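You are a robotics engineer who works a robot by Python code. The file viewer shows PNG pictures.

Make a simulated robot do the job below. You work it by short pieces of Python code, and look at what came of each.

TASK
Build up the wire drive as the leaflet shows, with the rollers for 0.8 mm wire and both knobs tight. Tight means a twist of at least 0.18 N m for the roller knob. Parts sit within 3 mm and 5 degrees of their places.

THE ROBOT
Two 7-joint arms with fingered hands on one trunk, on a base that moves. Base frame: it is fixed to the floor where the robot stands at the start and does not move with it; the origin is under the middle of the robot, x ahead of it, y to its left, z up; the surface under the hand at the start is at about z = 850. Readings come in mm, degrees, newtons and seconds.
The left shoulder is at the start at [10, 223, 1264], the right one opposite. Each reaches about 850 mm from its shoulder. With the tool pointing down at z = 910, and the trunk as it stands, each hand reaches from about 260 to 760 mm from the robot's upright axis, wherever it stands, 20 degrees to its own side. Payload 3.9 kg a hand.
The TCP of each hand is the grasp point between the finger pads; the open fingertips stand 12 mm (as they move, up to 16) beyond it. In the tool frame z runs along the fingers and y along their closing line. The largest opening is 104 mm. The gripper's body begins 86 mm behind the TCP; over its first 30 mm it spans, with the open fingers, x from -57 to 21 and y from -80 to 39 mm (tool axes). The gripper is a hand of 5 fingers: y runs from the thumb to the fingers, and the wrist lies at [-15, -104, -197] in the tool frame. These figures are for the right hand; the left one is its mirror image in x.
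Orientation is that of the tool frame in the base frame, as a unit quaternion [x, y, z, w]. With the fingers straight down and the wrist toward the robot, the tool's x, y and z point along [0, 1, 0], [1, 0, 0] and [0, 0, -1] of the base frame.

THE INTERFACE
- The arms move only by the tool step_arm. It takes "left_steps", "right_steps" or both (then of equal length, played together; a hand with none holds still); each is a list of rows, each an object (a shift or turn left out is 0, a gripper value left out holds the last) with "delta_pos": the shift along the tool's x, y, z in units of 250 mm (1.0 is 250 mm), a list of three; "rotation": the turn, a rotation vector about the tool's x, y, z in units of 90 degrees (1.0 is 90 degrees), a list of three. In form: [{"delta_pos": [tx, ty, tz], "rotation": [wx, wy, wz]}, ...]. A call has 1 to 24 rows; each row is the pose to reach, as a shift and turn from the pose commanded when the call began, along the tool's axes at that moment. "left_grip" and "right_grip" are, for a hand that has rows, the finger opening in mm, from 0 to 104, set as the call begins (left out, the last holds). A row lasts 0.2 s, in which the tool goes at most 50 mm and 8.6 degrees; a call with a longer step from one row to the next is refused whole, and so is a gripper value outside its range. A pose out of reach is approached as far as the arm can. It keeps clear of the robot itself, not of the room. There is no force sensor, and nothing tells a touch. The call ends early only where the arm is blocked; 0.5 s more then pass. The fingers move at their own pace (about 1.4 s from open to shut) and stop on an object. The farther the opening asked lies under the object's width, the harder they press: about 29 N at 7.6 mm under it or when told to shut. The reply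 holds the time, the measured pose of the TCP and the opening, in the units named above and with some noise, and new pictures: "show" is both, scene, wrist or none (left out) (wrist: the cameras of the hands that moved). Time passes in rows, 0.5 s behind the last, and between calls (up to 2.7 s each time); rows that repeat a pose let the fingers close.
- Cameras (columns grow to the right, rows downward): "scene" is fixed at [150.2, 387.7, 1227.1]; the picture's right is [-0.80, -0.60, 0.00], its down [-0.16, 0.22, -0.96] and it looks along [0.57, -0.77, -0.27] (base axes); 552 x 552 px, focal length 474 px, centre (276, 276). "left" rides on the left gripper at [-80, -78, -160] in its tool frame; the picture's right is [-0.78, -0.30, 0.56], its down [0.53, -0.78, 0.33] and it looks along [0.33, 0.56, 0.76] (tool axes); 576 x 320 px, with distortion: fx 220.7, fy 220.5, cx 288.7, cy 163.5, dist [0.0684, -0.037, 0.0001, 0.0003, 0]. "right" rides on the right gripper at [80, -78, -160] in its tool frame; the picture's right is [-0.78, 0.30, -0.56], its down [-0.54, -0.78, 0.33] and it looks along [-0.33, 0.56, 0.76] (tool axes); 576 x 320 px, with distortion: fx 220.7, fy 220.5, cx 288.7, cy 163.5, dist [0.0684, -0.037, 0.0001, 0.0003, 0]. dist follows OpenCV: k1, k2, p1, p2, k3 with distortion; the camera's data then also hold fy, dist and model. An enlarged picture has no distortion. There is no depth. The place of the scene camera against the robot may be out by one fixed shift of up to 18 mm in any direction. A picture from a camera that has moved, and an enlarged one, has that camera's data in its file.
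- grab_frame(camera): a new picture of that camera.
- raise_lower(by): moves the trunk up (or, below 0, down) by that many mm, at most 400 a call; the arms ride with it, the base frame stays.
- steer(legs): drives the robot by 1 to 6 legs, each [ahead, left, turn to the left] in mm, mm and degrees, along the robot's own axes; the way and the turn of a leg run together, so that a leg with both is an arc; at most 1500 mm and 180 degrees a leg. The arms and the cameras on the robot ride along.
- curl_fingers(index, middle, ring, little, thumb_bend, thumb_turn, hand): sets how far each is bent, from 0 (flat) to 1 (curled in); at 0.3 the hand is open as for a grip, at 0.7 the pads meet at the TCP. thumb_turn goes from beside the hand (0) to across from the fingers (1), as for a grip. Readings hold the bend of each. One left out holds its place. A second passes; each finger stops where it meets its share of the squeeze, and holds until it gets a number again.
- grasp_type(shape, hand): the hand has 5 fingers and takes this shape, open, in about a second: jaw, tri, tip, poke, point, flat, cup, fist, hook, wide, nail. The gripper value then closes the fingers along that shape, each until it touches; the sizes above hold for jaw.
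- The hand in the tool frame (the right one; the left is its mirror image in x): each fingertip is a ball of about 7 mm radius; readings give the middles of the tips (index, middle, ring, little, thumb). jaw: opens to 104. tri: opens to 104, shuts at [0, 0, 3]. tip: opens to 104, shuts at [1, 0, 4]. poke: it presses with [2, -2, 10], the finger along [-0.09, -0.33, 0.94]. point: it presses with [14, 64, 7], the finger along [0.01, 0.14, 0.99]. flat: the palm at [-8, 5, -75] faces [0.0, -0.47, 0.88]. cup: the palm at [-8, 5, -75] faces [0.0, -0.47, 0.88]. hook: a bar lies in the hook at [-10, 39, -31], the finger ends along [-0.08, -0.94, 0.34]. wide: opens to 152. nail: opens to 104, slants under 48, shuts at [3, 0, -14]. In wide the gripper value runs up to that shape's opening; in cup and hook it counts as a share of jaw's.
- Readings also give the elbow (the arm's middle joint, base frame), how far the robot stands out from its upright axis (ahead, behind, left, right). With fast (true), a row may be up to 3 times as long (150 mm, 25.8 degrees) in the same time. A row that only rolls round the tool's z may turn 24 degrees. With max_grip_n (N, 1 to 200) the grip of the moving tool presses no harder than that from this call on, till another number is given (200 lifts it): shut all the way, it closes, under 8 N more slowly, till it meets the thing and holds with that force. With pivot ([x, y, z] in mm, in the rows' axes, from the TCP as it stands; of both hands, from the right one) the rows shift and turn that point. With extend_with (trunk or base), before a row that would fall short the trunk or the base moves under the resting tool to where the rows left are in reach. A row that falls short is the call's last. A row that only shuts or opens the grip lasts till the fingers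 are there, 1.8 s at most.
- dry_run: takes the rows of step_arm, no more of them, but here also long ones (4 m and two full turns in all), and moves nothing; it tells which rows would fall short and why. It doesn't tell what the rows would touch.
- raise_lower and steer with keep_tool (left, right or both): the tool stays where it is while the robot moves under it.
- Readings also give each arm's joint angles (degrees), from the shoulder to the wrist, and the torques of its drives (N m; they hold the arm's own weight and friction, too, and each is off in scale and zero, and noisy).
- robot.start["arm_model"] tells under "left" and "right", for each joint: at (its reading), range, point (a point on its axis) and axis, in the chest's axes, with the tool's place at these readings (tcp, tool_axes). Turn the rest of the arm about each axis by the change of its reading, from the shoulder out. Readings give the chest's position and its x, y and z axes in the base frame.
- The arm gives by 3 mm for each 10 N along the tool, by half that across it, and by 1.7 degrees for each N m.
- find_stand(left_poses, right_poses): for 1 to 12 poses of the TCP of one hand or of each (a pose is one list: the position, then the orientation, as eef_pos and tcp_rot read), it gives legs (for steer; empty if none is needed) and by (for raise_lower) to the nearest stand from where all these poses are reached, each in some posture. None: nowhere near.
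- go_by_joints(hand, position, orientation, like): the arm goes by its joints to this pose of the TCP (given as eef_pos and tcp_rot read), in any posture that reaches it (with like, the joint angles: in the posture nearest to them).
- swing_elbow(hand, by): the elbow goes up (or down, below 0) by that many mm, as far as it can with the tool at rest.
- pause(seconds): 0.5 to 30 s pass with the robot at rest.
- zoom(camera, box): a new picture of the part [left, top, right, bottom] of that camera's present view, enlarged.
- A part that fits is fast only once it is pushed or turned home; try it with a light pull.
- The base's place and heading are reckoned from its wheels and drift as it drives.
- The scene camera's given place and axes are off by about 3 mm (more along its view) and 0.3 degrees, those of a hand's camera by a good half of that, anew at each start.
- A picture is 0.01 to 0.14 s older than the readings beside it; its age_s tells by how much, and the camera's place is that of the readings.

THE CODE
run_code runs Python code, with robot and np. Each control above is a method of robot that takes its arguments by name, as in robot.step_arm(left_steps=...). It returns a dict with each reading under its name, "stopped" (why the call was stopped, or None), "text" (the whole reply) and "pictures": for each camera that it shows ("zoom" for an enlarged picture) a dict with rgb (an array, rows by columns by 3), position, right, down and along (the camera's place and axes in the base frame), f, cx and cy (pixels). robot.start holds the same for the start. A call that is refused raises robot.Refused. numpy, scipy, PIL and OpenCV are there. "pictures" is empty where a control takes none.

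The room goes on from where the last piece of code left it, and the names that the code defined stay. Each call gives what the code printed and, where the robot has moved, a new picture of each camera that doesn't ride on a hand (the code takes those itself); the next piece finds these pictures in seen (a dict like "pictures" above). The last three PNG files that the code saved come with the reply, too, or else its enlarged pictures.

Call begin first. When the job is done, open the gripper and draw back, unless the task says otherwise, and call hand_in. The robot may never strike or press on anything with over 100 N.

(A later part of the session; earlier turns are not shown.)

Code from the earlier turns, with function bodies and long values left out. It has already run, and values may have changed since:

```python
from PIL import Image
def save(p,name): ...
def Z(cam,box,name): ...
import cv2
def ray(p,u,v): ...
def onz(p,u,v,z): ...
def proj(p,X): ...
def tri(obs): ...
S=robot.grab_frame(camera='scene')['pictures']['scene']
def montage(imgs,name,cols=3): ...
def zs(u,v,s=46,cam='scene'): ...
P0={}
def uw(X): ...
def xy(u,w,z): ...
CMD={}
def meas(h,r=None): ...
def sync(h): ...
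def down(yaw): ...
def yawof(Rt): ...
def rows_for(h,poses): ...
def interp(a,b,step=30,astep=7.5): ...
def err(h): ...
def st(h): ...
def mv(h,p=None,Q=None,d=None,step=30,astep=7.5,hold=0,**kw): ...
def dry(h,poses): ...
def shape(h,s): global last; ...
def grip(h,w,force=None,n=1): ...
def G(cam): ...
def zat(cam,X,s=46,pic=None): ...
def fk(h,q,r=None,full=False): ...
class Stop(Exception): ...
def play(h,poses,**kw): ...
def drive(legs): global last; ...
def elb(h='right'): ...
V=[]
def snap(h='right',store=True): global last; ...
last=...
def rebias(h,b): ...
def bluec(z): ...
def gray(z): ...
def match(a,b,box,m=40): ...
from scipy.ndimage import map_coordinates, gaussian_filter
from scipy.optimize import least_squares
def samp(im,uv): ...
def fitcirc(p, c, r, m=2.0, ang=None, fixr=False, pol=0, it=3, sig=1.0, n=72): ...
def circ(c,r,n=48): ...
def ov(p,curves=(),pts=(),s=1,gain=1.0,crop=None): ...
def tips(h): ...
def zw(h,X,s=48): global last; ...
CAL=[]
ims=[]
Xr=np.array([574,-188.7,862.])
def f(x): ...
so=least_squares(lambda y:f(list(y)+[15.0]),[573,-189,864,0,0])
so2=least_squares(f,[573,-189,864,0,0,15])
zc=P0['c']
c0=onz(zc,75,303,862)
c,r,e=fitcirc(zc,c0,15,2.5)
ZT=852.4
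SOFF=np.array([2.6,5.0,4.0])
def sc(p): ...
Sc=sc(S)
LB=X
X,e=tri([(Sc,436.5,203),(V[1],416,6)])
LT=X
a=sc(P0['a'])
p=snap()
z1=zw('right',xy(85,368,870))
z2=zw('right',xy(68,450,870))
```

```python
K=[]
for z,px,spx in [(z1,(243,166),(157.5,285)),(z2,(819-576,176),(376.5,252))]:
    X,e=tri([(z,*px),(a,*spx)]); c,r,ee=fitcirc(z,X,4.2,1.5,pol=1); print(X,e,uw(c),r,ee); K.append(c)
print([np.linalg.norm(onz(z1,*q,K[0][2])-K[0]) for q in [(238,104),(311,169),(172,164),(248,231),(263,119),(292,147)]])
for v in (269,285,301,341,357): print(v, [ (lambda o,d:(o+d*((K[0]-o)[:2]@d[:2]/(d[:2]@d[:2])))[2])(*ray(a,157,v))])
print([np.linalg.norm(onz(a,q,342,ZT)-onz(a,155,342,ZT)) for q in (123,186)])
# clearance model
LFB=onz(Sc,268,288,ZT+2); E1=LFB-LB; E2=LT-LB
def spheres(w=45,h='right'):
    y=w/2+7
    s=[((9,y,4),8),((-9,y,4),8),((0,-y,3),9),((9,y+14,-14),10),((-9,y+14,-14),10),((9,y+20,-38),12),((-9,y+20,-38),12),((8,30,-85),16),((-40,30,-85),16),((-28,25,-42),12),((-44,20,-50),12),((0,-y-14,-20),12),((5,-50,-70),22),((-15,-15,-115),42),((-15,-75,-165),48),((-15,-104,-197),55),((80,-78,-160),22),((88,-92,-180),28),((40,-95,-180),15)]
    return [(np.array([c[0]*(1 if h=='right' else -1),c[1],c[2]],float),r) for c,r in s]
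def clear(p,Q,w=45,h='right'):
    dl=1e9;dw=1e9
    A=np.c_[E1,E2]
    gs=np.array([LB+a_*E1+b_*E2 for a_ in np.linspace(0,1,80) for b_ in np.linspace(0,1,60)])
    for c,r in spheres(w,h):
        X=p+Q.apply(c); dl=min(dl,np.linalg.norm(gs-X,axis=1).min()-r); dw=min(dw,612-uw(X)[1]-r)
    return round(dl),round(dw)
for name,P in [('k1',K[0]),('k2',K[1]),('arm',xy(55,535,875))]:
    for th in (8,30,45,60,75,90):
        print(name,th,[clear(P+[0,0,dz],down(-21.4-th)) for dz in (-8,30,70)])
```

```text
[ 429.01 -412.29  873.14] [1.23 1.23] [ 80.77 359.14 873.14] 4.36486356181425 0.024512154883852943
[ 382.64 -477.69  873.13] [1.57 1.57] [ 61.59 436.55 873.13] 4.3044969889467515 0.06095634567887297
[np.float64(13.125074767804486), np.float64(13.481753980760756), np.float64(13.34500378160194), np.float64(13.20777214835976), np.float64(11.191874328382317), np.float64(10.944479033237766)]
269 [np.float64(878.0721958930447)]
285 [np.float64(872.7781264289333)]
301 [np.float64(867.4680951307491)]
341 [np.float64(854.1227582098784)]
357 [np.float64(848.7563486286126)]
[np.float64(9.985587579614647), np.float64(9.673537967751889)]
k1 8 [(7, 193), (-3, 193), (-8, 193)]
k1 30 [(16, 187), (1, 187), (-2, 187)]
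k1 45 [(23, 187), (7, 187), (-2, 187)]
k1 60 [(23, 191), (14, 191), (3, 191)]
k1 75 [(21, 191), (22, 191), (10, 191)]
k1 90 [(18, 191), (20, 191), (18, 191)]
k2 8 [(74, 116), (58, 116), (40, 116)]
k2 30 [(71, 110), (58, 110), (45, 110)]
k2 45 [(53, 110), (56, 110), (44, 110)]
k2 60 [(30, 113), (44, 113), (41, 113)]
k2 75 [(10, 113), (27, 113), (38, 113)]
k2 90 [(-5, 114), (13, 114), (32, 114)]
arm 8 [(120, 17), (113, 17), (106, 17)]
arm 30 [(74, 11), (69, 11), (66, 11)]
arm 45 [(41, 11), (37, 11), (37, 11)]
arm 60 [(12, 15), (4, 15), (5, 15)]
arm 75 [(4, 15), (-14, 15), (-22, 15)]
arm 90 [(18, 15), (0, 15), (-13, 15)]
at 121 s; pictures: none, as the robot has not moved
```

```python
def tipov(z,h='right',r=7): 
    T=tips(h); out=[]
    for t in T[[0,1,4]]:
        d=t-z['position']; d/=np.linalg.norm(d); a=np.cross(d,[0,0,1.]); a/=np.linalg.norm(a); b=np.cross(d,a)
        A=np.linspace(0,2*np.pi,40); out.append(t+r*(np.cos(A)[:,None]*a+np.sin(A)[:,None]*b))
    return out
grip('right',46)
Q=down(-58)
mv('right',K[1]+[0,0,70],Q); elb()
mv('right',K[1]+[0,0,22],Q,hold=1); elb()
z=zw('right',K[1]+[0,0,5],60); c,r,e=fitcirc(z,K[1],4.3,2,pol=1); print(c,r,e)
s=sc(zs(451,330))
Image.fromarray(ov(z,[circ(c,r)]+tipov(z),s=2,gain=1.5)).save('a.png')
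Image.fromarray(ov(s,[circ(c,r)]+tipov(s),s=1,gain=1.5)).save('b.png')
```

```text
grip 46 -> 46.0 [0.52, 0.52, 0.95, 0.96, 0.52, 1.0] [[8.8, 29.6, 3.8], [-9.4, 30.4, 4.1], [-25.5, -6.1, -55.0], [-36.2, -8.1, -61.5], [0.3, -31.3, 2.7]]
right t 123.8 pos [ 384.8 -476.1  943. ] yaw -57.8 err [ 0.8   1.02 -0.13] aerr [0.22 0.06 0.16] w 46.0
elbow uw [-289.65  471.57 1272.5 ] [70.9, 99.0, -96.6, 99.7, 47.4, -51.1, 81.6]
right t 124.9 pos [ 384.7 -477.1  895.1] yaw -57.8 err [ 0.7   0.02 -0.03] aerr [ 0.17 -0.19  0.16] w 46.0
elbow uw [-268.1   463.53 1262.9 ] [66.9, 94.7, -101.2, 95.4, 41.7, -44.8, 90.0]
[ 383.98 -477.05  873.13] 4.336917809186926 0.04024392117884262
at 125 s; pictures: scene, a.png, b.png
```

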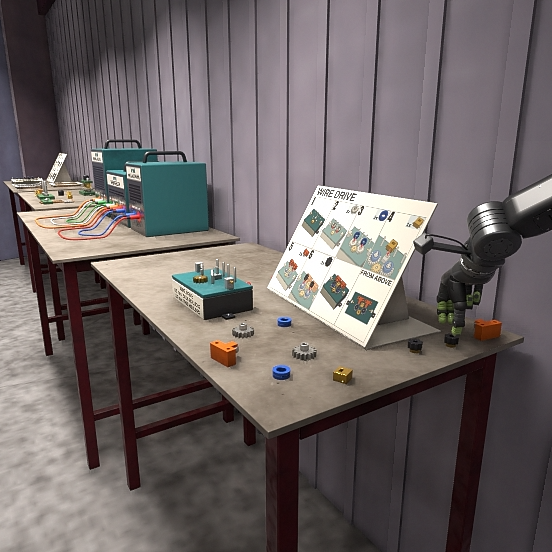

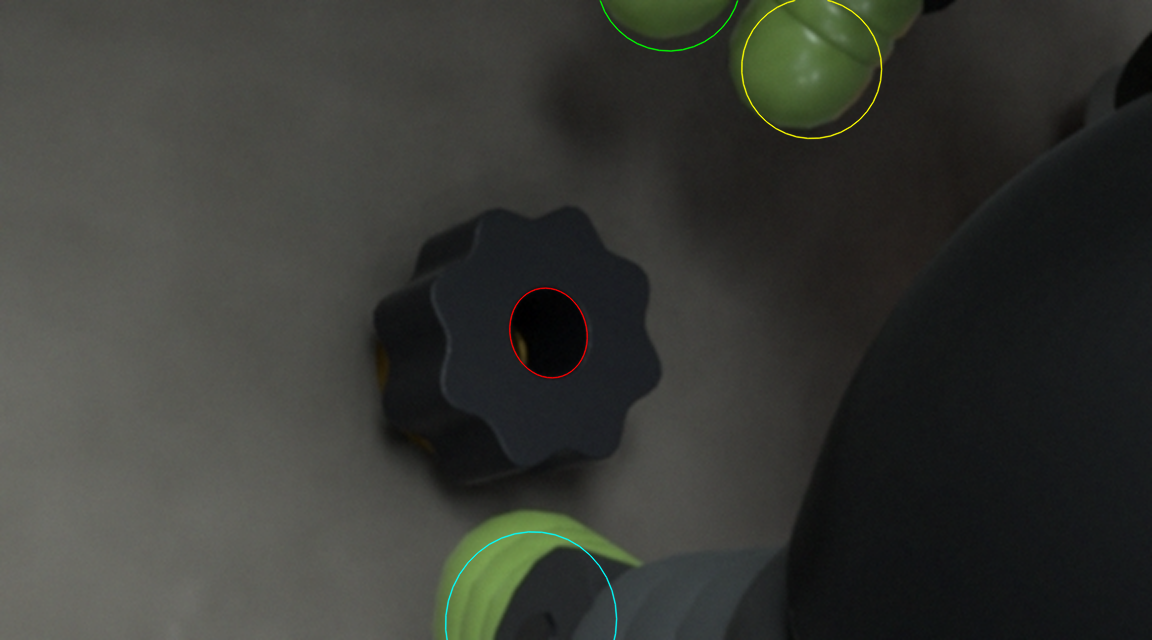

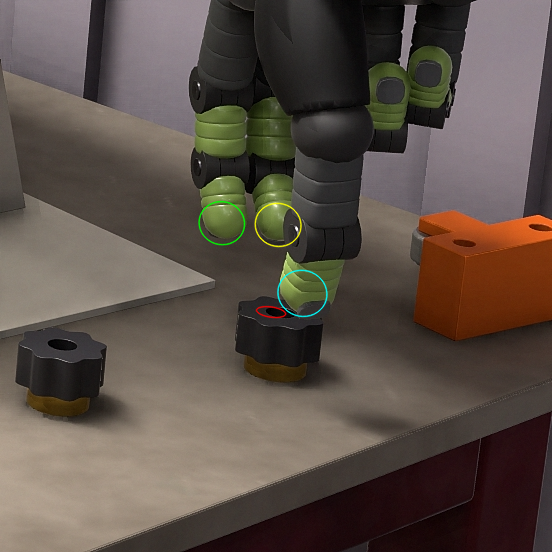

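```python
Q=CMD['right'][1]
mv('right',np.array([c[0],c[1],870.])+Q.apply([0.3,-0.8,0]),step=8,hold=1)
grip('right',0,force=10,n=3)
z=zw('right',K[1],60); c1,r,e=fitcirc(z,c,4.3,3,pol=1); print(c1,r,e)
mv('right',d=[0,0,25],step=8,hold=1)
z2=zw('right',K[1]+[0,0,25],60); c2,r,e=fitcirc(z2,c1+[0,0,25],4.3,3,pol=1); print(c2,r,e, last['right_width'])
s=sc(zs(451,330))
montage([ov(z,[circ(c1,r)],gain=1.5),ov(z2,[circ(c2,r)],gain=1.5)],'a.png',2)
Image.fromarray(ov(s,[],s=1,gain=1.5)).save('b.png')
```

```text
right t 126.8 pos [ 382.6 -474.8  871.3] yaw -57.8 err [-1.21  1.41  1.3 ] aerr [ 0.17 -0.19  0.16] w 46.0
grip 0 -> 17.9 [0.66, 0.64, 0.97, 0.99, 0.6, 1.0] [[8.8, 13.1, 3.7], [-9.2, 14.1, 4.1], [-24.8, -7.5, -58.6], [-35.9, -8.0, -65.1], [-0.3, -20.7, 2.6]]
[ 382.98 -474.78  873.13] 4.3264092025292396 0.07185005435206546
right t 130.0 pos [ 383.4 -476.6  895.8] yaw -57.8 err [-0.41 -0.39  0.8 ] aerr [ 0.14 -0.08  0.16] w 17.0
[ 380.91 -473.61  898.13] 4.309653932350602 0.06330991640484036 17.0
at 130 s; pictures: scene, a.png, b.png
```

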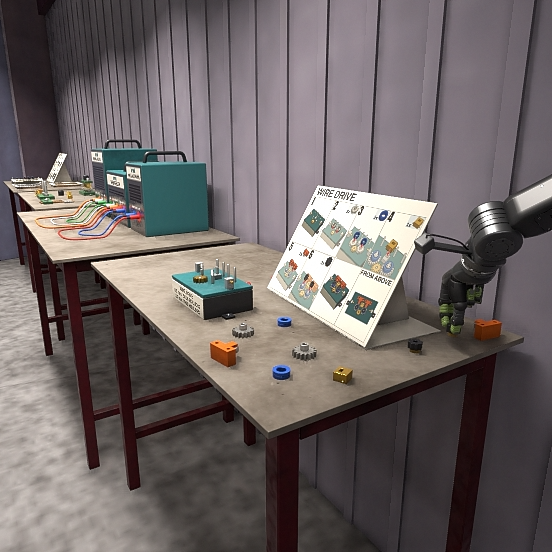

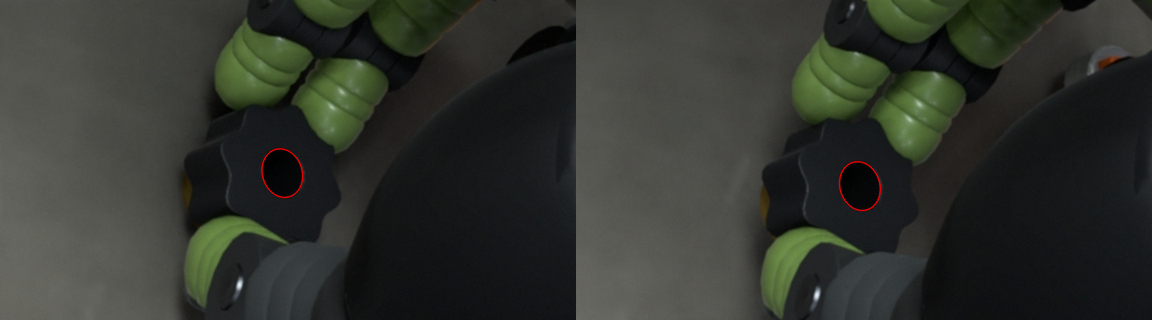

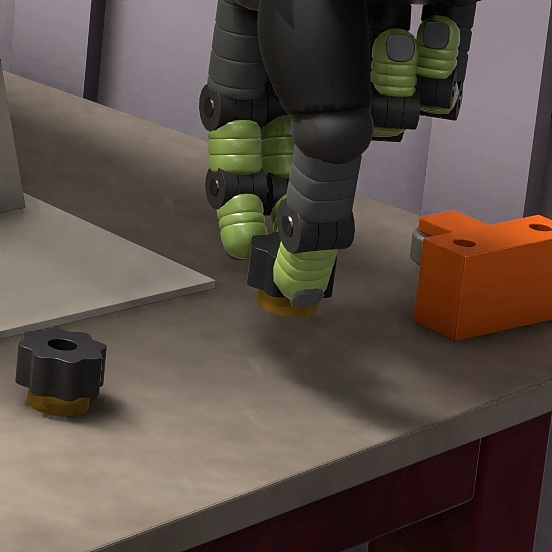

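```python
mv('right',xy(25,430,925),step=20)
mv('right',xy(25,200,925),down(-40),step=25); elb()
mv('right',xy(52,52,900),down(-21),step=25,hold=1); elb()
P=CMD['right'][0]
z=zw('right',P,60); c1,r,e=fitcirc(z,P+[0,0,3]+CMD['right'][1].apply([0,-4,0]),4.3,3,pol=1); print(CMD['right'][1].inv().apply(c1-P),r,e,last['right_fingertips'])
s=sc(zat('scene',P-SOFF))
Image.fromarray(ov(z,[circ(c1,r)],gain=1.2)).save('a.png')
Image.fromarray(ov(s,[],s=1,gain=1.2)).save('b.png')
```

```text
right t 131.1 pos [ 351.7 -457.6  925.8] yaw -57.8 err [-0.64  0.03  0.8 ] aerr [-0.05 -0.25  0.16] w 17.0
right t 134.3 pos [ 436.7 -243.9  923.7] yaw -39.9 err [ 0.21 -0.32 -1.3 ] aerr [0.1  0.05 0.05] w 17.5
elbow uw [-201.73  429.81 1244.2 ] [72.1, 81.1, -101.5, 122.7, 31.0, -69.5, 100.8]
right t 136.9 pos [ 513.5 -117.8  900. ] yaw -21.3 err [-2.27 -2.08  0.  ] aerr [ 0.22 -0.12 -0.35] w 17.5
elbow uw [-117.86  343.86 1209.9 ] [73.7, 59.2, -102.9, 113.6, 30.6, -67.5, 95.6]
[-1.93 -3.35 -3.  ] 4.34741530057041 0.05957008733065858 [[8.9, 11.9, 3.0], [-9.9, 12.3, 4.6], [-25.2, -3.7, -64.8], [-37.5, -6.3, -70.6], [0.9, -21.1, 3.3]]
at 137 s; pictures: scene, a.png, b.png
```

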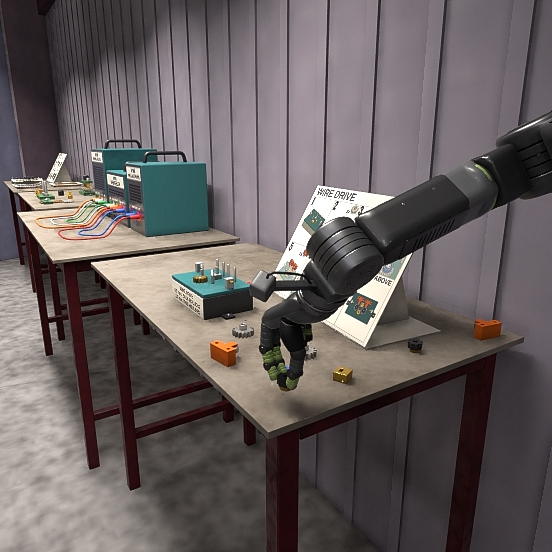

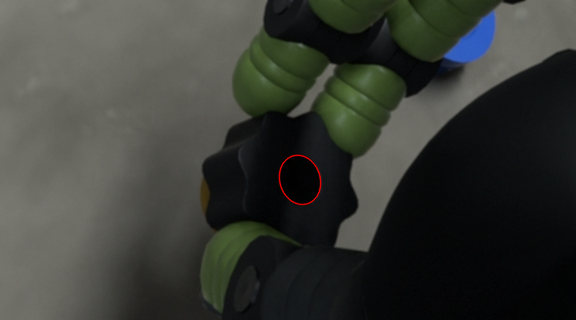

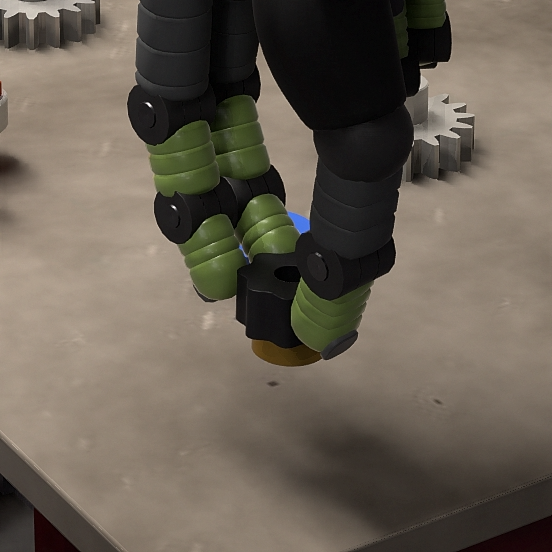

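```python
P=CMD['right'][0].copy(); P[2]=875; mv('right',P,step=8); P[2]=869.7; mv('right',P,step=2,hold=2)
s1=sc(zat('scene',P-SOFF))
grip('right',44,n=2)
mv('right',d=[0,0,50],step=12)
s2=sc(zat('scene',P-SOFF))
mv('right',xy(20,200,925),down(-60),step=25); elb()
print(dry('right',interp(CMD['right'],(xy(40,330,920),down(-100)),step=60,astep=20)+[(K[0]+[0,0,22],down(-100)),(K[0]+[0,0,-3],down(-100))]))
montage([s1['rgb'],s2['rgb']],'a.png',2)
```

```text
right t 138.1 pos [ 514.9 -117.8  874.3] yaw -20.9 err [-0.87 -2.08 -0.7 ] aerr [-0.06 -0.32  0.06] w 15.8
right t 139.2 pos [ 515.8 -116.7  870.2] yaw -20.9 err [ 0.03 -0.98  0.5 ] aerr [-0.06 -0.32  0.13] w 15.9
grip 44 -> 42.6 [0.53, 0.53, 0.95, 0.96, 0.55, 1.0] [[9.0, 28.8, 4.2], [-8.2, 29.5, 3.6], [-25.4, -6.8, -55.8], [-35.8, -8.6, -62.1], [0.3, -30.1, 3.0]]
right t 142.7 pos [ 515.5 -115.7  919.3] yaw -20.9 err [-0.27  0.02 -0.4 ] aerr [-0.06 -0.32  0.13] w 42.6
right t 145.3 pos [ 432.2 -243.3  926.3] yaw -60.1 err [ 0.36 -1.55  1.3 ] aerr [ 0.17 -0.19 -0.09] w 42.6
elbow uw [-175.32  410.62 1236.1 ] [72.8, 75.4, -100.1, 121.9, 36.7, -85.4, 118.1]
every row is in reach
right fingertips at the last pose, as now bent (base frame): [[434.0, -443.0, 866.0], [416.0, -439.0, 866.0], [406.0, -401.0, 926.0], [396.0, -398.0, 932.0], [435.0, -383.0, 867.0]]
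at 145 s; pictures: scene, a.png
```

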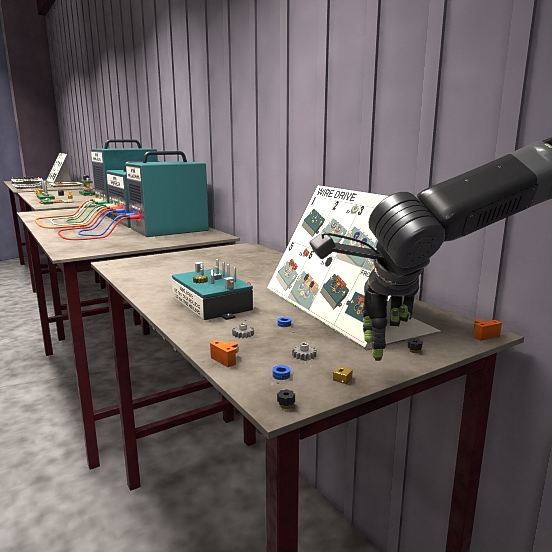

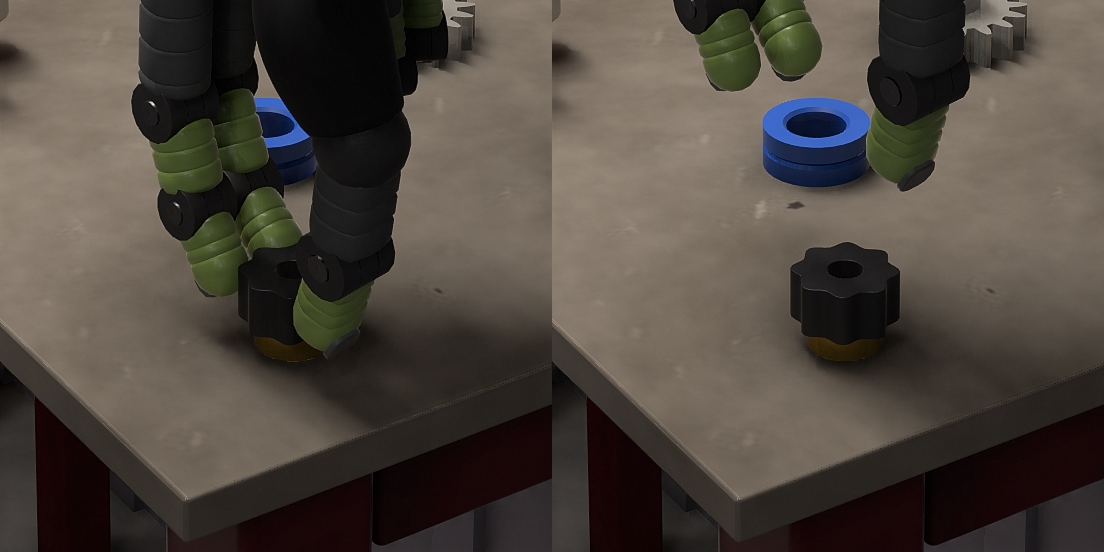

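```python
def pathclear(wps,w=45,h='right'):
    a=CMD[h]; out=[]
    for b in wps:
        cs=[clear(p,Q,w,h) for p,Q in interp(a,b,15,5)]; out.append((min(c[0] for c in cs),min(c[1] for c in cs))); a=b
    return out
wps=[(xy(20,330,915),down(-80)),(xy(45,345,905),down(-96)),(K[0]+[0,0,22],down(-96))]
pc=pathclear(wps); print(pc)
assert min(c[0] for c in pc)>12
for p,Q in wps: mv('right',p,Q,step=15,astep=5,hold=1); elb()
z=zw('right',K[0]+[0,0,5],60); c,r,e=fitcirc(z,K[0],4.3,2.5,pol=1); print(c,r,e)
s=sc(zs(415,320,60))
Image.fromarray(ov(z,[circ(c,r)]+tipov(z),s=1,gain=1.5)).save('a.png')
Image.fromarray(ov(s,[],s=1,gain=1.2)).save('b.png'); save(G('right'),'c.png')
```

```text
[(59, 220), (48, 205), (21, 191)]
right t 147.5 pos [ 386.5 -365.4  914.4] yaw -79.9 err [ 2.22 -2.66 -0.6 ] aerr [ 0.48 -0.19  0.1 ] w 42.6
elbow uw [-231.04  446.27 1253.1 ] [68.9, 87.0, -98.0, 113.1, 41.4, -79.8, 120.7]
right t 148.8 pos [ 402.2 -385.2  904.3] yaw -96.2 err [ 0.14  0.64 -0.7 ] aerr [ 0.22 -0.24 -0.19] w 42.6
elbow uw [-199.54  429.38 1240.9 ] [71.0, 80.2, -99.4, 101.9, 48.9, -84.8, 129.5]
right t 149.9 pos [ 430.1 -412.9  894.7] yaw -96.2 err [-0.07 -0.82 -0.44] aerr [ 0.22 -0.24 -0.19] w 42.6
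elbow uw [-183.69  412.29 1235.6 ] [70.4, 76.4, -98.5, 91.8, 50.0, -80.9, 124.5]
[ 429.92 -414.91  873.14] 4.381146315275778 0.04643997120018226
at 150 s; pictures: scene, a.png, b.png, c.png
```

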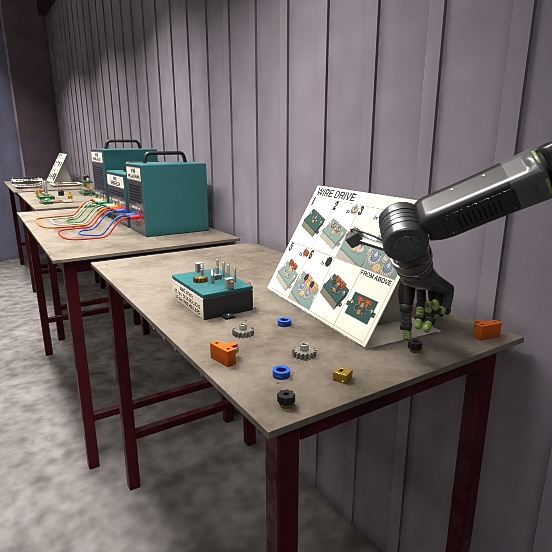

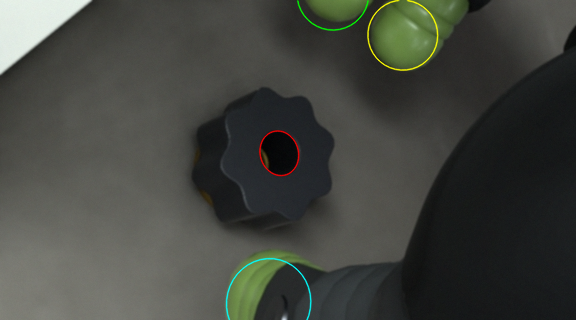

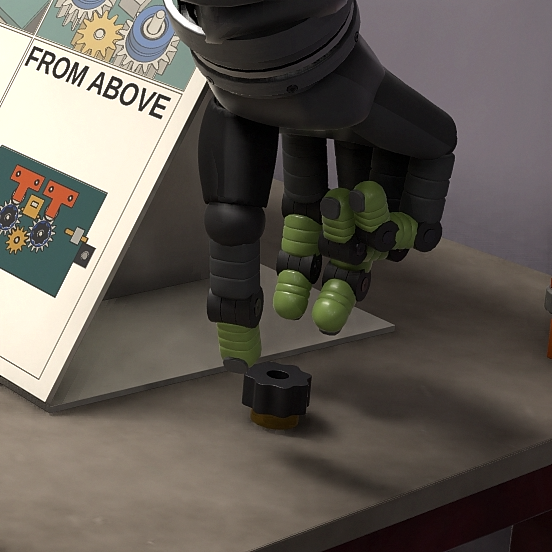

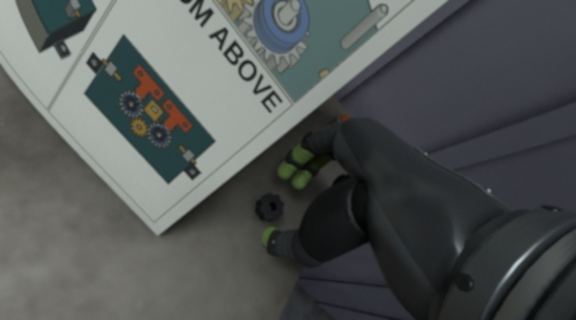

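```python
zl=robot.zoom(camera='right',box=[50,40,240,180])['pictures']['zoom']
Image.fromarray(ov(zl,s=2)).save('a.png')
Q=CMD['right'][1]
mv('right',np.array([c[0],c[1],870.])+Q.apply([0.5,-0.5,0]),step=8,hold=1)
grip('right',0,force=10,n=3)
mv('right',d=[0,0,22],step=8,hold=1)
z2=zw('right',CMD['right'][0],60)
wps=[(xy(45,345,905),down(-96)),(xy(20,300,915),down(-75)),(xy(20,200,925),down(-50)),(xy(50,112,925),down(-21))]
pc=pathclear(wps); print(pc)
for p,Q in wps: mv('right',p,Q,step=20,astep=6)
mv('right',xy(50,112,890),hold=1)
P=CMD['right'][0]
s=sc(zat('scene',P-SOFF))
Image.fromarray(ov(z2,gain=1.5)).save('b.png'); save(s,'c.png')
```

```text
right t 151.0 pos [ 430.9 -415.7  869. ] yaw -96.2 err [ 0.43 -1.23 -1.  ] aerr [ 0.1  -0.23 -0.19] w 42.6
grip 0 -> 14.4 [0.65, 0.63, 0.98, 0.99, 0.64, 1.0] [[8.9, 14.2, 4.0], [-8.5, 15.9, 4.7], [-25.7, -7.5, -60.4], [-35.8, -8.0, -65.8], [0.3, -18.0, 3.0]]
right t 154.0 pos [ 430.  -415.   892.8] yaw -96.1 err [-0.47 -0.53  0.8 ] aerr [ 0.11 -0.12 -0.07] w 14.2
[(31, 194), (50, 214), (59, 262), (115, 360)]
right t 155.0 pos [ 399.9 -387.1  905.4] yaw -96.1 err [-2.16 -1.26  0.4 ] aerr [-0.01 -0.23 -0.07] w 14.2
right t 156.3 pos [ 394.9 -334.4  916.3] yaw -74.9 err [-0.35  0.42  1.3 ] aerr [ 0.04 -0.34  0.06] w 14.9
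right t 158.0 pos [ 432.4 -242.1  925.5] yaw -49.7 err [ 0.56 -0.35  0.5 ] aerr [-0.14 -0.29  0.35] w 14.6
right t 159.5 pos [ 494.3 -169.9  924.5] yaw -20.9 err [ 2.34  0.93 -0.5 ] aerr [-0.19 -0.13  0.06] w 14.6
right t 160.4 pos [ 493.  -170.8  890.3] yaw -21.0 err [1.04 0.03 0.3 ] aerr [ 0.13 -0.19 -0.03] w 14.0
at 160 s; pictures: scene, a.png, b.png, c.png
```

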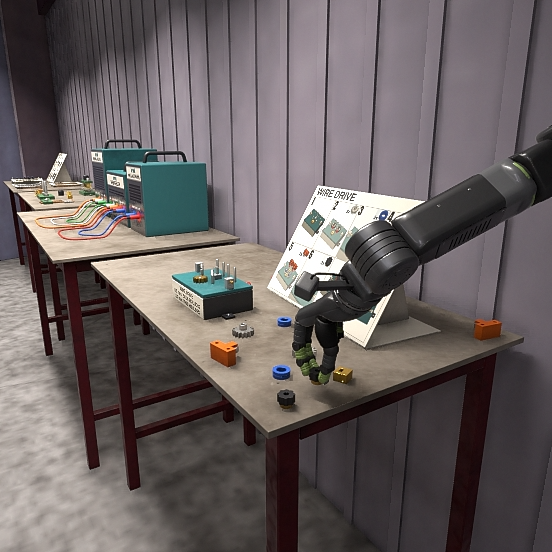

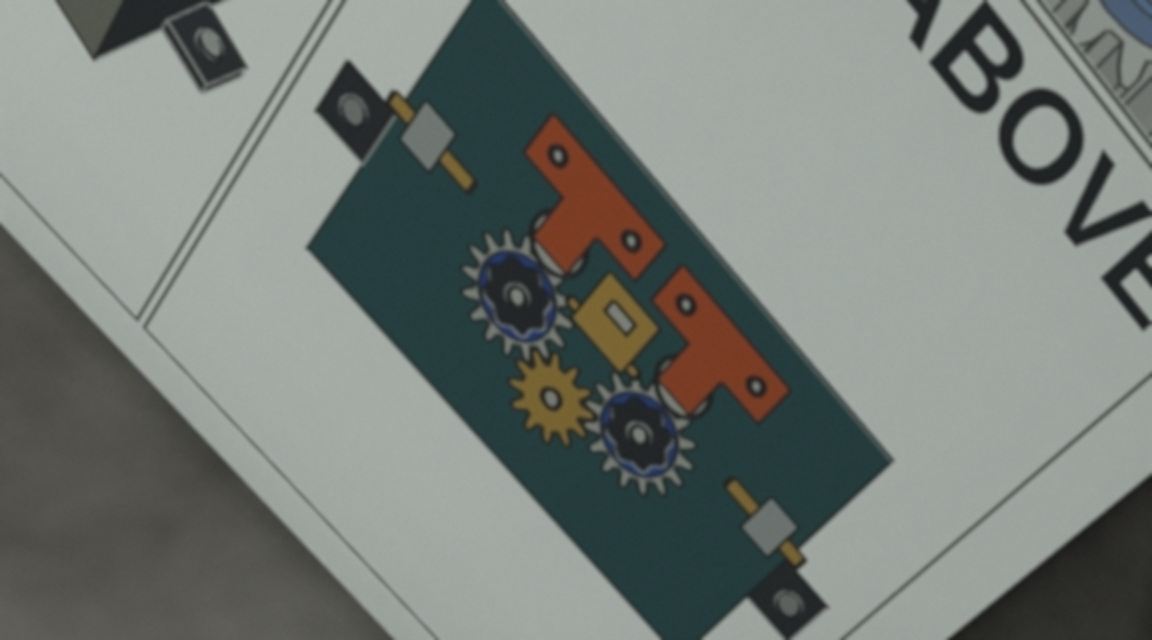

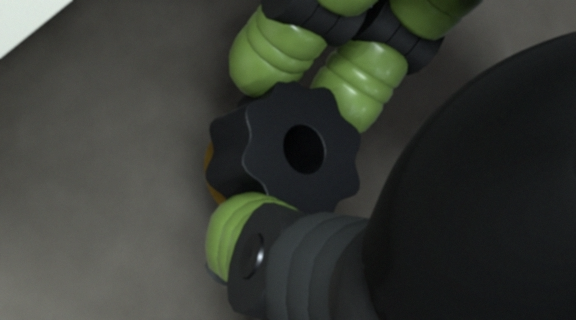

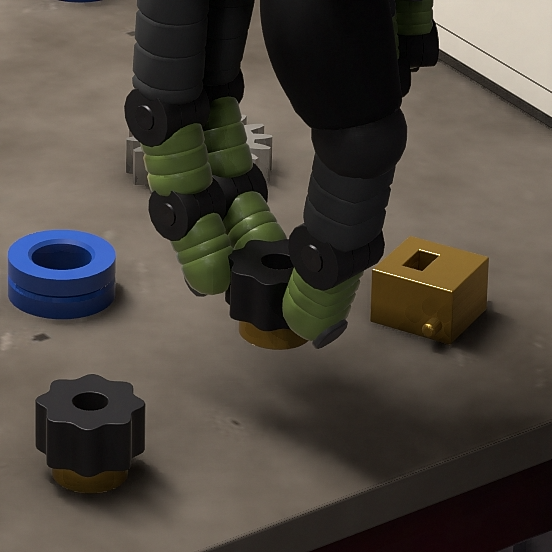

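```python
def setdown(h,z,open_w,up=50):
    P=CMD[h][0].copy(); P[2]=z+5; mv(h,P,step=8,quiet=True); P[2]=z-0.3; mv(h,P,step=2,hold=2)
    grip(h,open_w,n=2); mv(h,d=[0,0,up],step=12)
setdown('right',870,42)
wps=[(xy(10,200,940),down(-30)),(xy(0,400,940),down(-30)),(xy(0,490,945),down(-30))]
pc=pathclear(wps); print(pc)
for p,Q in wps: mv('right',p,Q,step=20,astep=6); elb()
z=zw('right',xy(55,530,875),60); s=sc(zs(485,325))
Image.fromarray(ov(z,gain=1.5,s=2)).save('a.png'); save(s,'b.png')
```

```text
right t 162.4 pos [ 493.  -170.4  869.6] yaw -21.0 err [ 1.04  0.43 -0.1 ] aerr [ 0.1  -0.35 -0.03] w 14.0
grip 42 -> 41.8 [0.54, 0.54, 0.95, 0.97, 0.54, 1.0] [[8.1, 28.1, 4.1], [-9.3, 27.8, 4.3], [-24.8, -7.1, -55.7], [-35.8, -8.1, -62.2], [-0.4, -29.2, 2.8]]
right t 165.8 pos [ 492.1 -169.   920.7] yaw -21.0 err [0.14 1.83 1.  ] aerr [ 0.1  -0.35 -0.03] w 41.8
[(124, 352), (61, 152), (78, 62)]
right t 167.4 pos [ 421.5 -238.7  940. ] yaw -29.7 err [-1.03 -0.61  0.  ] aerr [ 0.06 -0.1   0.26] w 41.8
elbow uw [-228.96  446.64 1253.9 ] [72.5, 86.9, -100.4, 127.5, 30.9, -63.6, 90.8]
right t 170.0 pos [ 339.9 -421.6  940. ] yaw -30.3 err [-0.15 -1.03  0.  ] aerr [ 0.02 -0.26 -0.25] w 41.8
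elbow uw [-351.12  479.19 1296.9 ] [68.8, 110.3, -101.2, 111.0, 47.8, -31.0, 59.5]
right t 172.0 pos [ 305.9 -504.9  944.8] yaw -30.3 err [-1.22 -0.57 -0.2 ] aerr [ 0.06 -0.1  -0.25] w 41.8
elbow uw [-352.4  478.4 1317.9] [58.6, 112.2, -96.4, 96.5, 78.1, -18.1, 28.9]
at 172 s; pictures: scene, a.png, b.png
```

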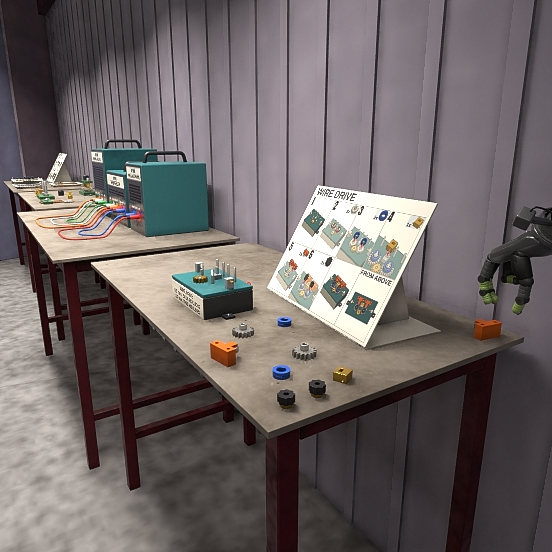

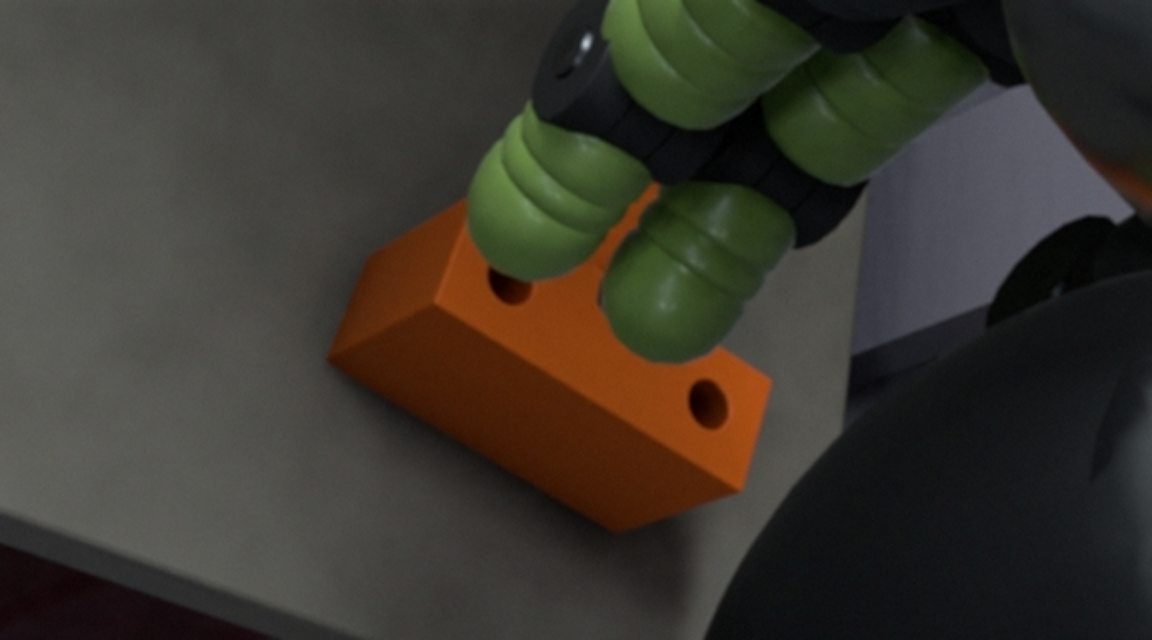

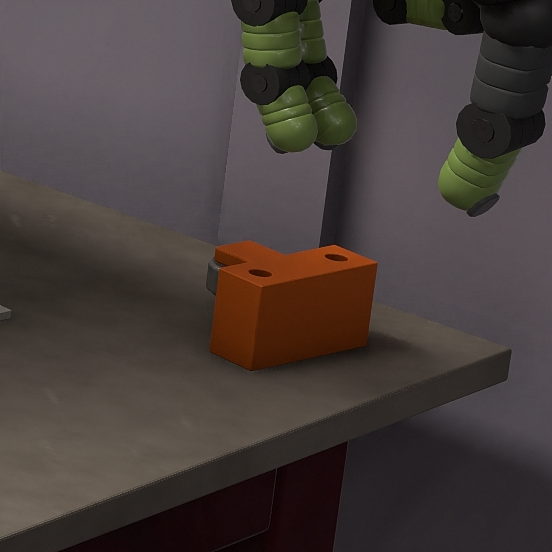

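```python
grip('right',70)
mv('right',xy(62,522,930),down(-30),step=15,hold=1); elb()
z=zw('right',xy(55,530,875),55); ZA=z
Image.fromarray(ov(z,gain=1.5,s=2)).save('a.png')
s1=sc(zs(225,352,30)); Image.fromarray(ov(s1,s=2)).save('b.png')
```

```text
grip 70 -> 69.6 [0.43, 0.43, 0.95, 0.97, 0.43, 0.99] [[7.3, 41.7, 4.4], [-9.1, 41.9, 4.0], [-24.8, -7.1, -55.7], [-35.8, -8.1, -62.2], [0.5, -42.7, 2.9]]
right t 174.4 pos [ 351.8 -558.3  928.8] yaw -30.2 err [-1.32 -1.51 -1.2 ] aerr [ 0.06 -0.1  -0.16] w 70.1
elbow uw [-298.73  471.16 1286.  ] [61.5, 101.1, -96.9, 77.6, 101.0, -20.3, 5.0]
at 174 s; pictures: scene, a.png, b.png
```

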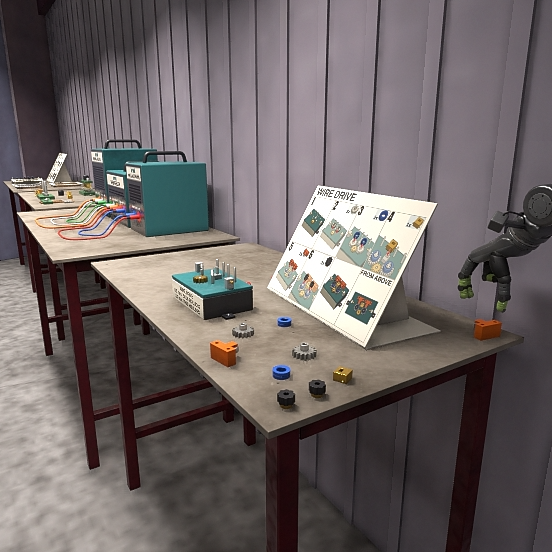

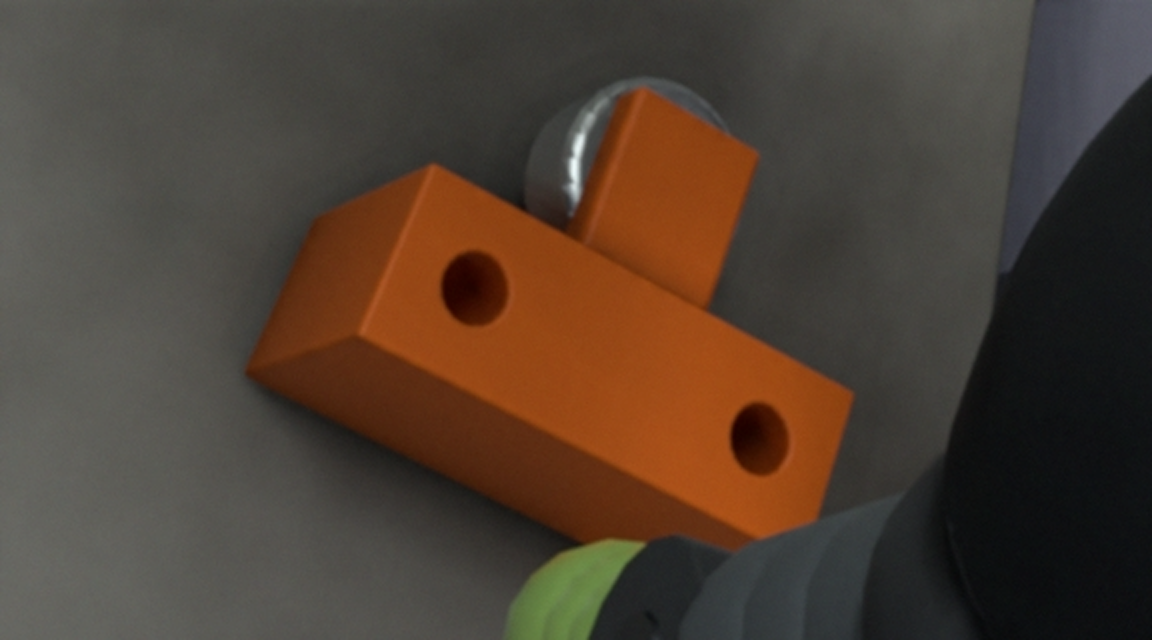

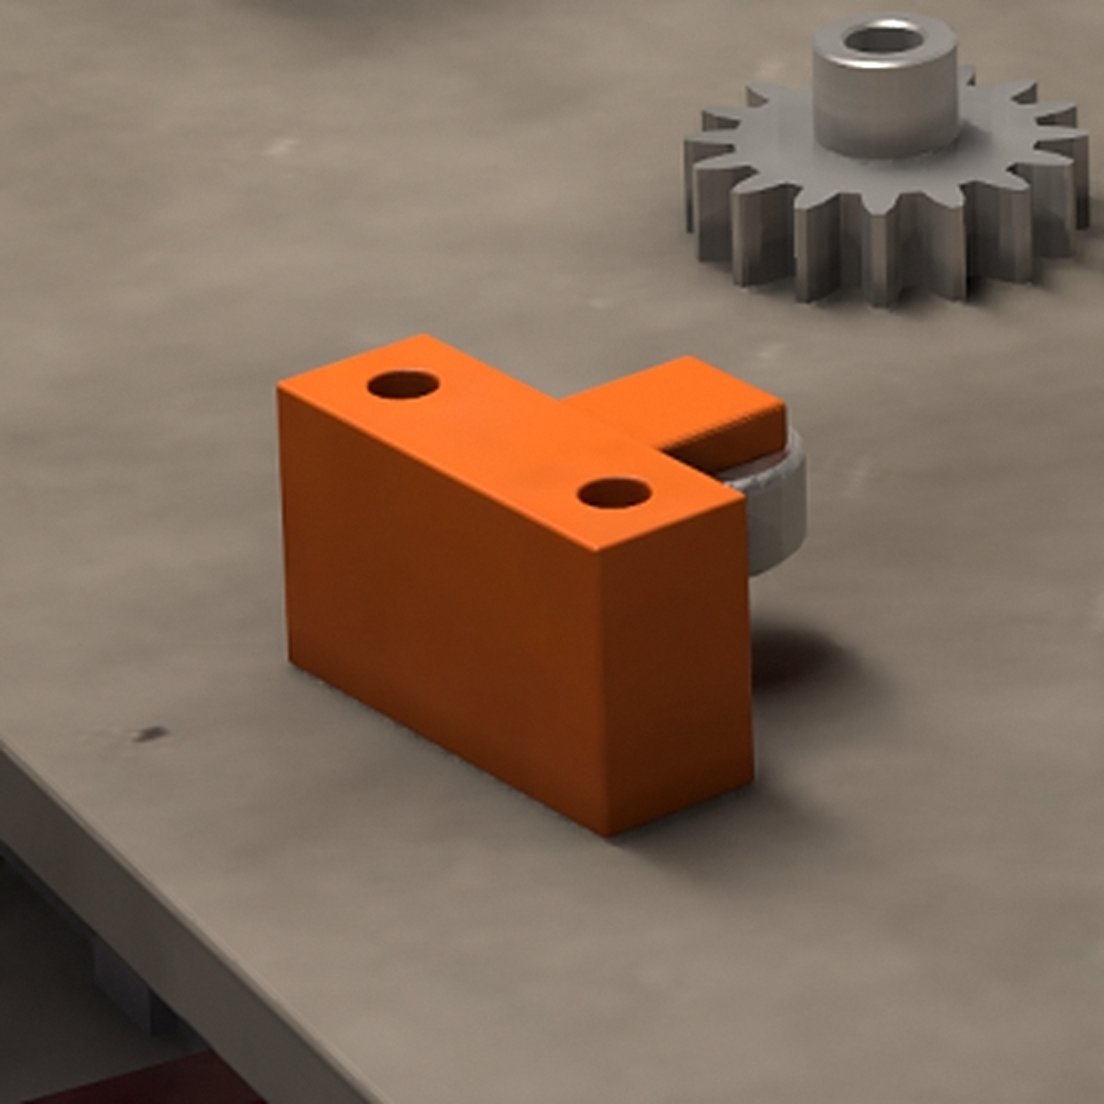

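```python
def hgt(p,u,v,X):
    o,d=ray(p,u,v); t=((np.asarray(X)-o)[:2]@d[:2])/(d[:2]@d[:2]); return (o+t*d)[2]
h2=lambda u,v:((u+0.5)/2-0.5,(v+0.5)/2-0.5)
B=onz(s1,*h2(610,836),ZT); HA=hgt(s1,*h2(598,551),B)-ZT; print('arm height',HA)
T=[onz(s1,*h2(*q),ZT+HA) for q in [(598,551),(277,387),(422,334),(746,494),(403,384),(615,492),(688,356),(786,403),(660,451)]]
ax=(T[1]-T[0]); print(np.linalg.norm(ax)); ax/=np.linalg.norm(ax); ay=np.array([ax[1],-ax[0],0]); cc=(T[4]+T[5])/2
for t in T: print(round((t-cc)@ax,2),round((t-cc)@ay,2))
print('arm1',uw(cc),np.degrees(np.arctan2(ay[1],ay[0])))
print('stem bottom',hgt(s1,*h2(787,447),T[7])-ZT)
wc=cc+ay*19; print('wheel',[hgt(s1,*h2(*q),wc+np.array(S['right'])*9)-ZT for q in [(806,453),(806,535)]])
z=ZA; zt=ZT+HA
H=[fitcirc(z,onz(z,*h2(*q),zt),3.3,1.5,pol=1) for q in [(475,288),(759,438)]]; print(H, np.linalg.norm(H[0][0]-H[1][0]))
ca=(H[0][0]+H[1][0])/2; bx_=(H[1][0]-H[0][0]); bx_/=np.linalg.norm(bx_); by_=np.array([-bx_[1],bx_[0],0])
print(uw(ca),np.degrees(np.arctan2(by_[1],by_[0])))
for q in [(433,163),(360,335),(853,393),(643,87),(760,153)]:
    t=onz(z,*h2(*q),zt); print(round((t-ca)@bx_,2),round((t-ca)@by_,2))
for zz in (22,24,25):
  Pw=np.array([onz(z,*h2(*q),ZT+zz) for q in [(567,165),(580,118),(610,87),(650,77),(700,96),(728,131)]])
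  so=least_squares(lambda x:np.linalg.norm(Pw[:,:2]-x[:2],axis=1)-x[2],[*(ca+by_*18)[:2],9]); t=np.r_[so.x[:2],0]; print(zz,(t-ca)@bx_,(t-ca)@by_,so.x[2])
```

```text
arm height 29.34045494949862
51.144344237922695
-26.3 -9.28
24.84 -9.28
25.5 8.68
-25.87 8.67
17.01 0.11
-17.01 -0.11
3.26 24.56
-12.1 24.57
-12.56 8.75
arm1 [233.34  40.85 881.74] -100.29433103170095
stem bottom 24.697165832449514
wheel [np.float64(21.600045844549527), np.float64(12.851732781191231)]
[(array([ 347.12, -547.96,  881.74]), np.float64(3.4706632945271565), np.float64(0.030614696438665406)), (array([ 330.32, -577.6 ,  881.74]), np.float64(3.4343972149400255), np.float64(0.042687099451053895))] 34.06473176179728
[ 50.79 532.84 881.74] -29.54435523426925
-25.8 8.86
-25.63 -8.81
25.81 8.82
-8.37 26.66
6.67 26.86
22 -0.36787157381381125 22.120222477654835 10.467968148304838
24 -1.226949516794368 21.26578850719931 10.370228016152588
25 -1.6564884882667688 20.838571521915917 10.321357950111958
at 174 s; pictures: none, as the robot has not moved
```

```python
Q=down(np.degrees(np.arctan2(by_[1],by_[0])))
P=ca+by_*10.0+Q.apply([0.5,0,0]); P[2]=ZT+21.5
print(pathclear([(P+[0,0,25],Q),(P,Q)],w=62))
grip('right',62)
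mv('right',P+[0,0,26],Q,step=12,hold=1)
z0=zw('right',P,60)
mv('right',P,step=7,hold=1); elb()
z1=zw('right',P,60)
grip('right',0,force=14,n=3)
z2=zw('right',P,60)
mv('right',d=[0,0,20],step=6,hold=1)
z3=zw('right',P+[0,0,20],60); s=sc(zs(485,320))
montage([ov(z,gain=1.5) for z in (z0,z1,z2,z3)],'a.png',2); save(s,'b.png'); print(last['right_fingertips'])
```

```text
[(101, 18), (111, 18)]
grip 62 -> 63.0 [0.46, 0.46, 0.95, 0.96, 0.46, 0.99] [[7.7, 38.0, 3.5], [-9.4, 38.4, 4.6], [-25.0, -7.7, -54.8], [-37.4, -8.1, -61.5], [0.0, -37.8, 3.5]]
right t 176.6 pos [ 346.  -567.   898.8] yaw -29.6 err [-1.66  0.28 -1.1 ] aerr [ 0.02 -0.26 -0.04] w 63.9
right t 177.8 pos [ 347.1 -568.4  872.2] yaw -29.6 err [-0.56 -1.12 -1.7 ] aerr [ 0.02 -0.26 -0.04] w 63.9
elbow uw [-270.61  464.51 1264.1 ] [64.9, 94.5, -110.7, 69.1, 125.8, -12.2, -16.8]
grip 0 -> 33.5 [0.59, 0.57, 1.0, 1.0, 0.56, 1.0] [[8.7, 21.2, 3.8], [-9.6, 25.2, 3.5], [-25.1, -7.3, -62.6], [-36.1, -6.7, -68.1], [-0.5, -26.8, 3.6]]
right t 181.6 pos [ 345.8 -567.   893.4] yaw -29.6 err [-1.86  0.28 -0.5 ] aerr [ 0.02 -0.26 -0.04] w 32.5
[[9.9, 19.6, 4.1], [-9.5, 24.7, 4.2], [-24.9, -4.1, -65.2], [-36.6, -5.3, -71.2], [-0.5, -26.8, 3.6]]
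at 182 s; pictures: scene, a.png, b.png
```

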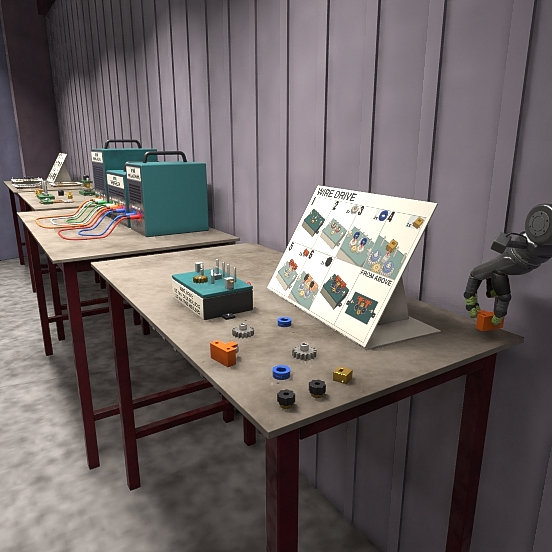

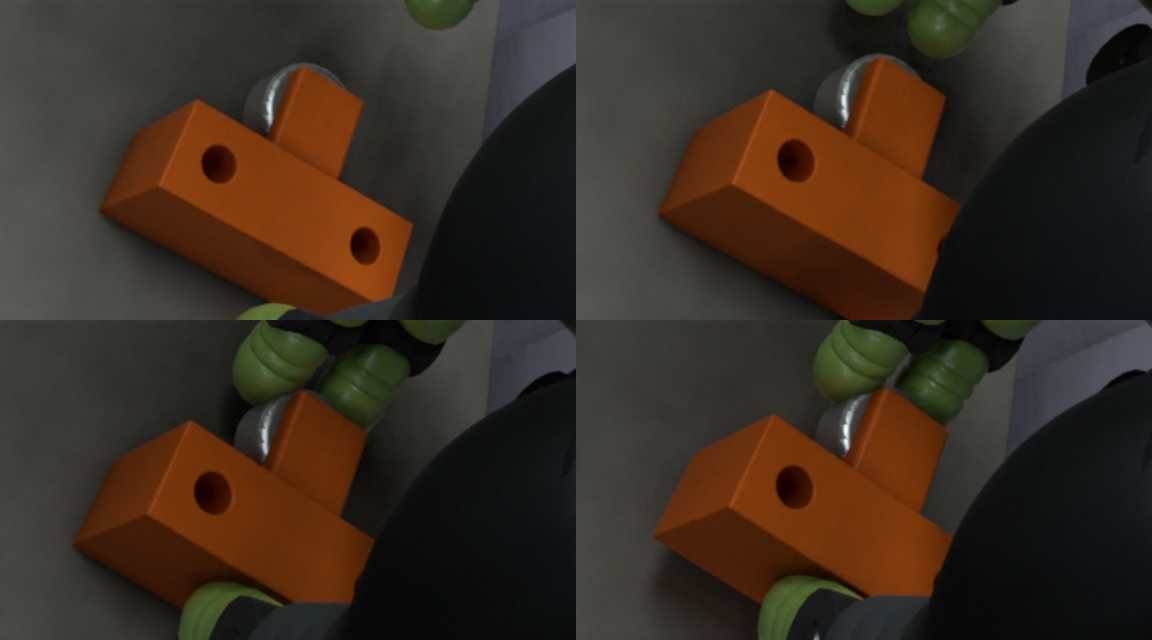

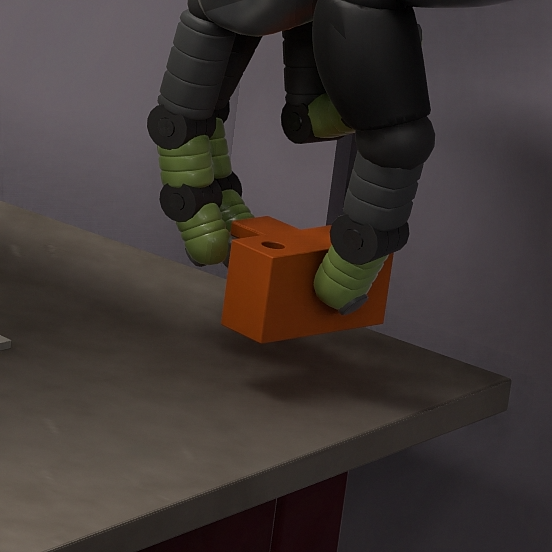

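```python
last=robot.pause(seconds=4); print(last['right_fingertips'])
z4=zw('right',P+[0,0,20],60)
mv('right',xy(52,480,895),step=10,hold=1); print(last['right_fingertips'])
z5=zw('right',CMD['right'][0],60)
montage([ov(z,gain=1.5) for z in (z3,z4,z5)],'a.png',2)
```

```text
[[9.9, 19.6, 4.1], [-9.5, 24.7, 4.2], [-24.9, -4.1, -65.2], [-36.6, -5.3, -71.2], [-0.5, -26.8, 3.6]]
right t 187.5 pos [ 358.1 -512.8  894.9] yaw -29.7 err [-1.08  1.25 -0.1 ] aerr [ 0.02 -0.26 -0.2 ] w 32.3
[[9.9, 19.6, 4.1], [-9.5, 24.7, 4.2], [-24.9, -4.1, -65.2], [-36.6, -5.3, -71.2], [-0.5, -26.8, 3.6]]
at 187 s; pictures: scene, a.png
```

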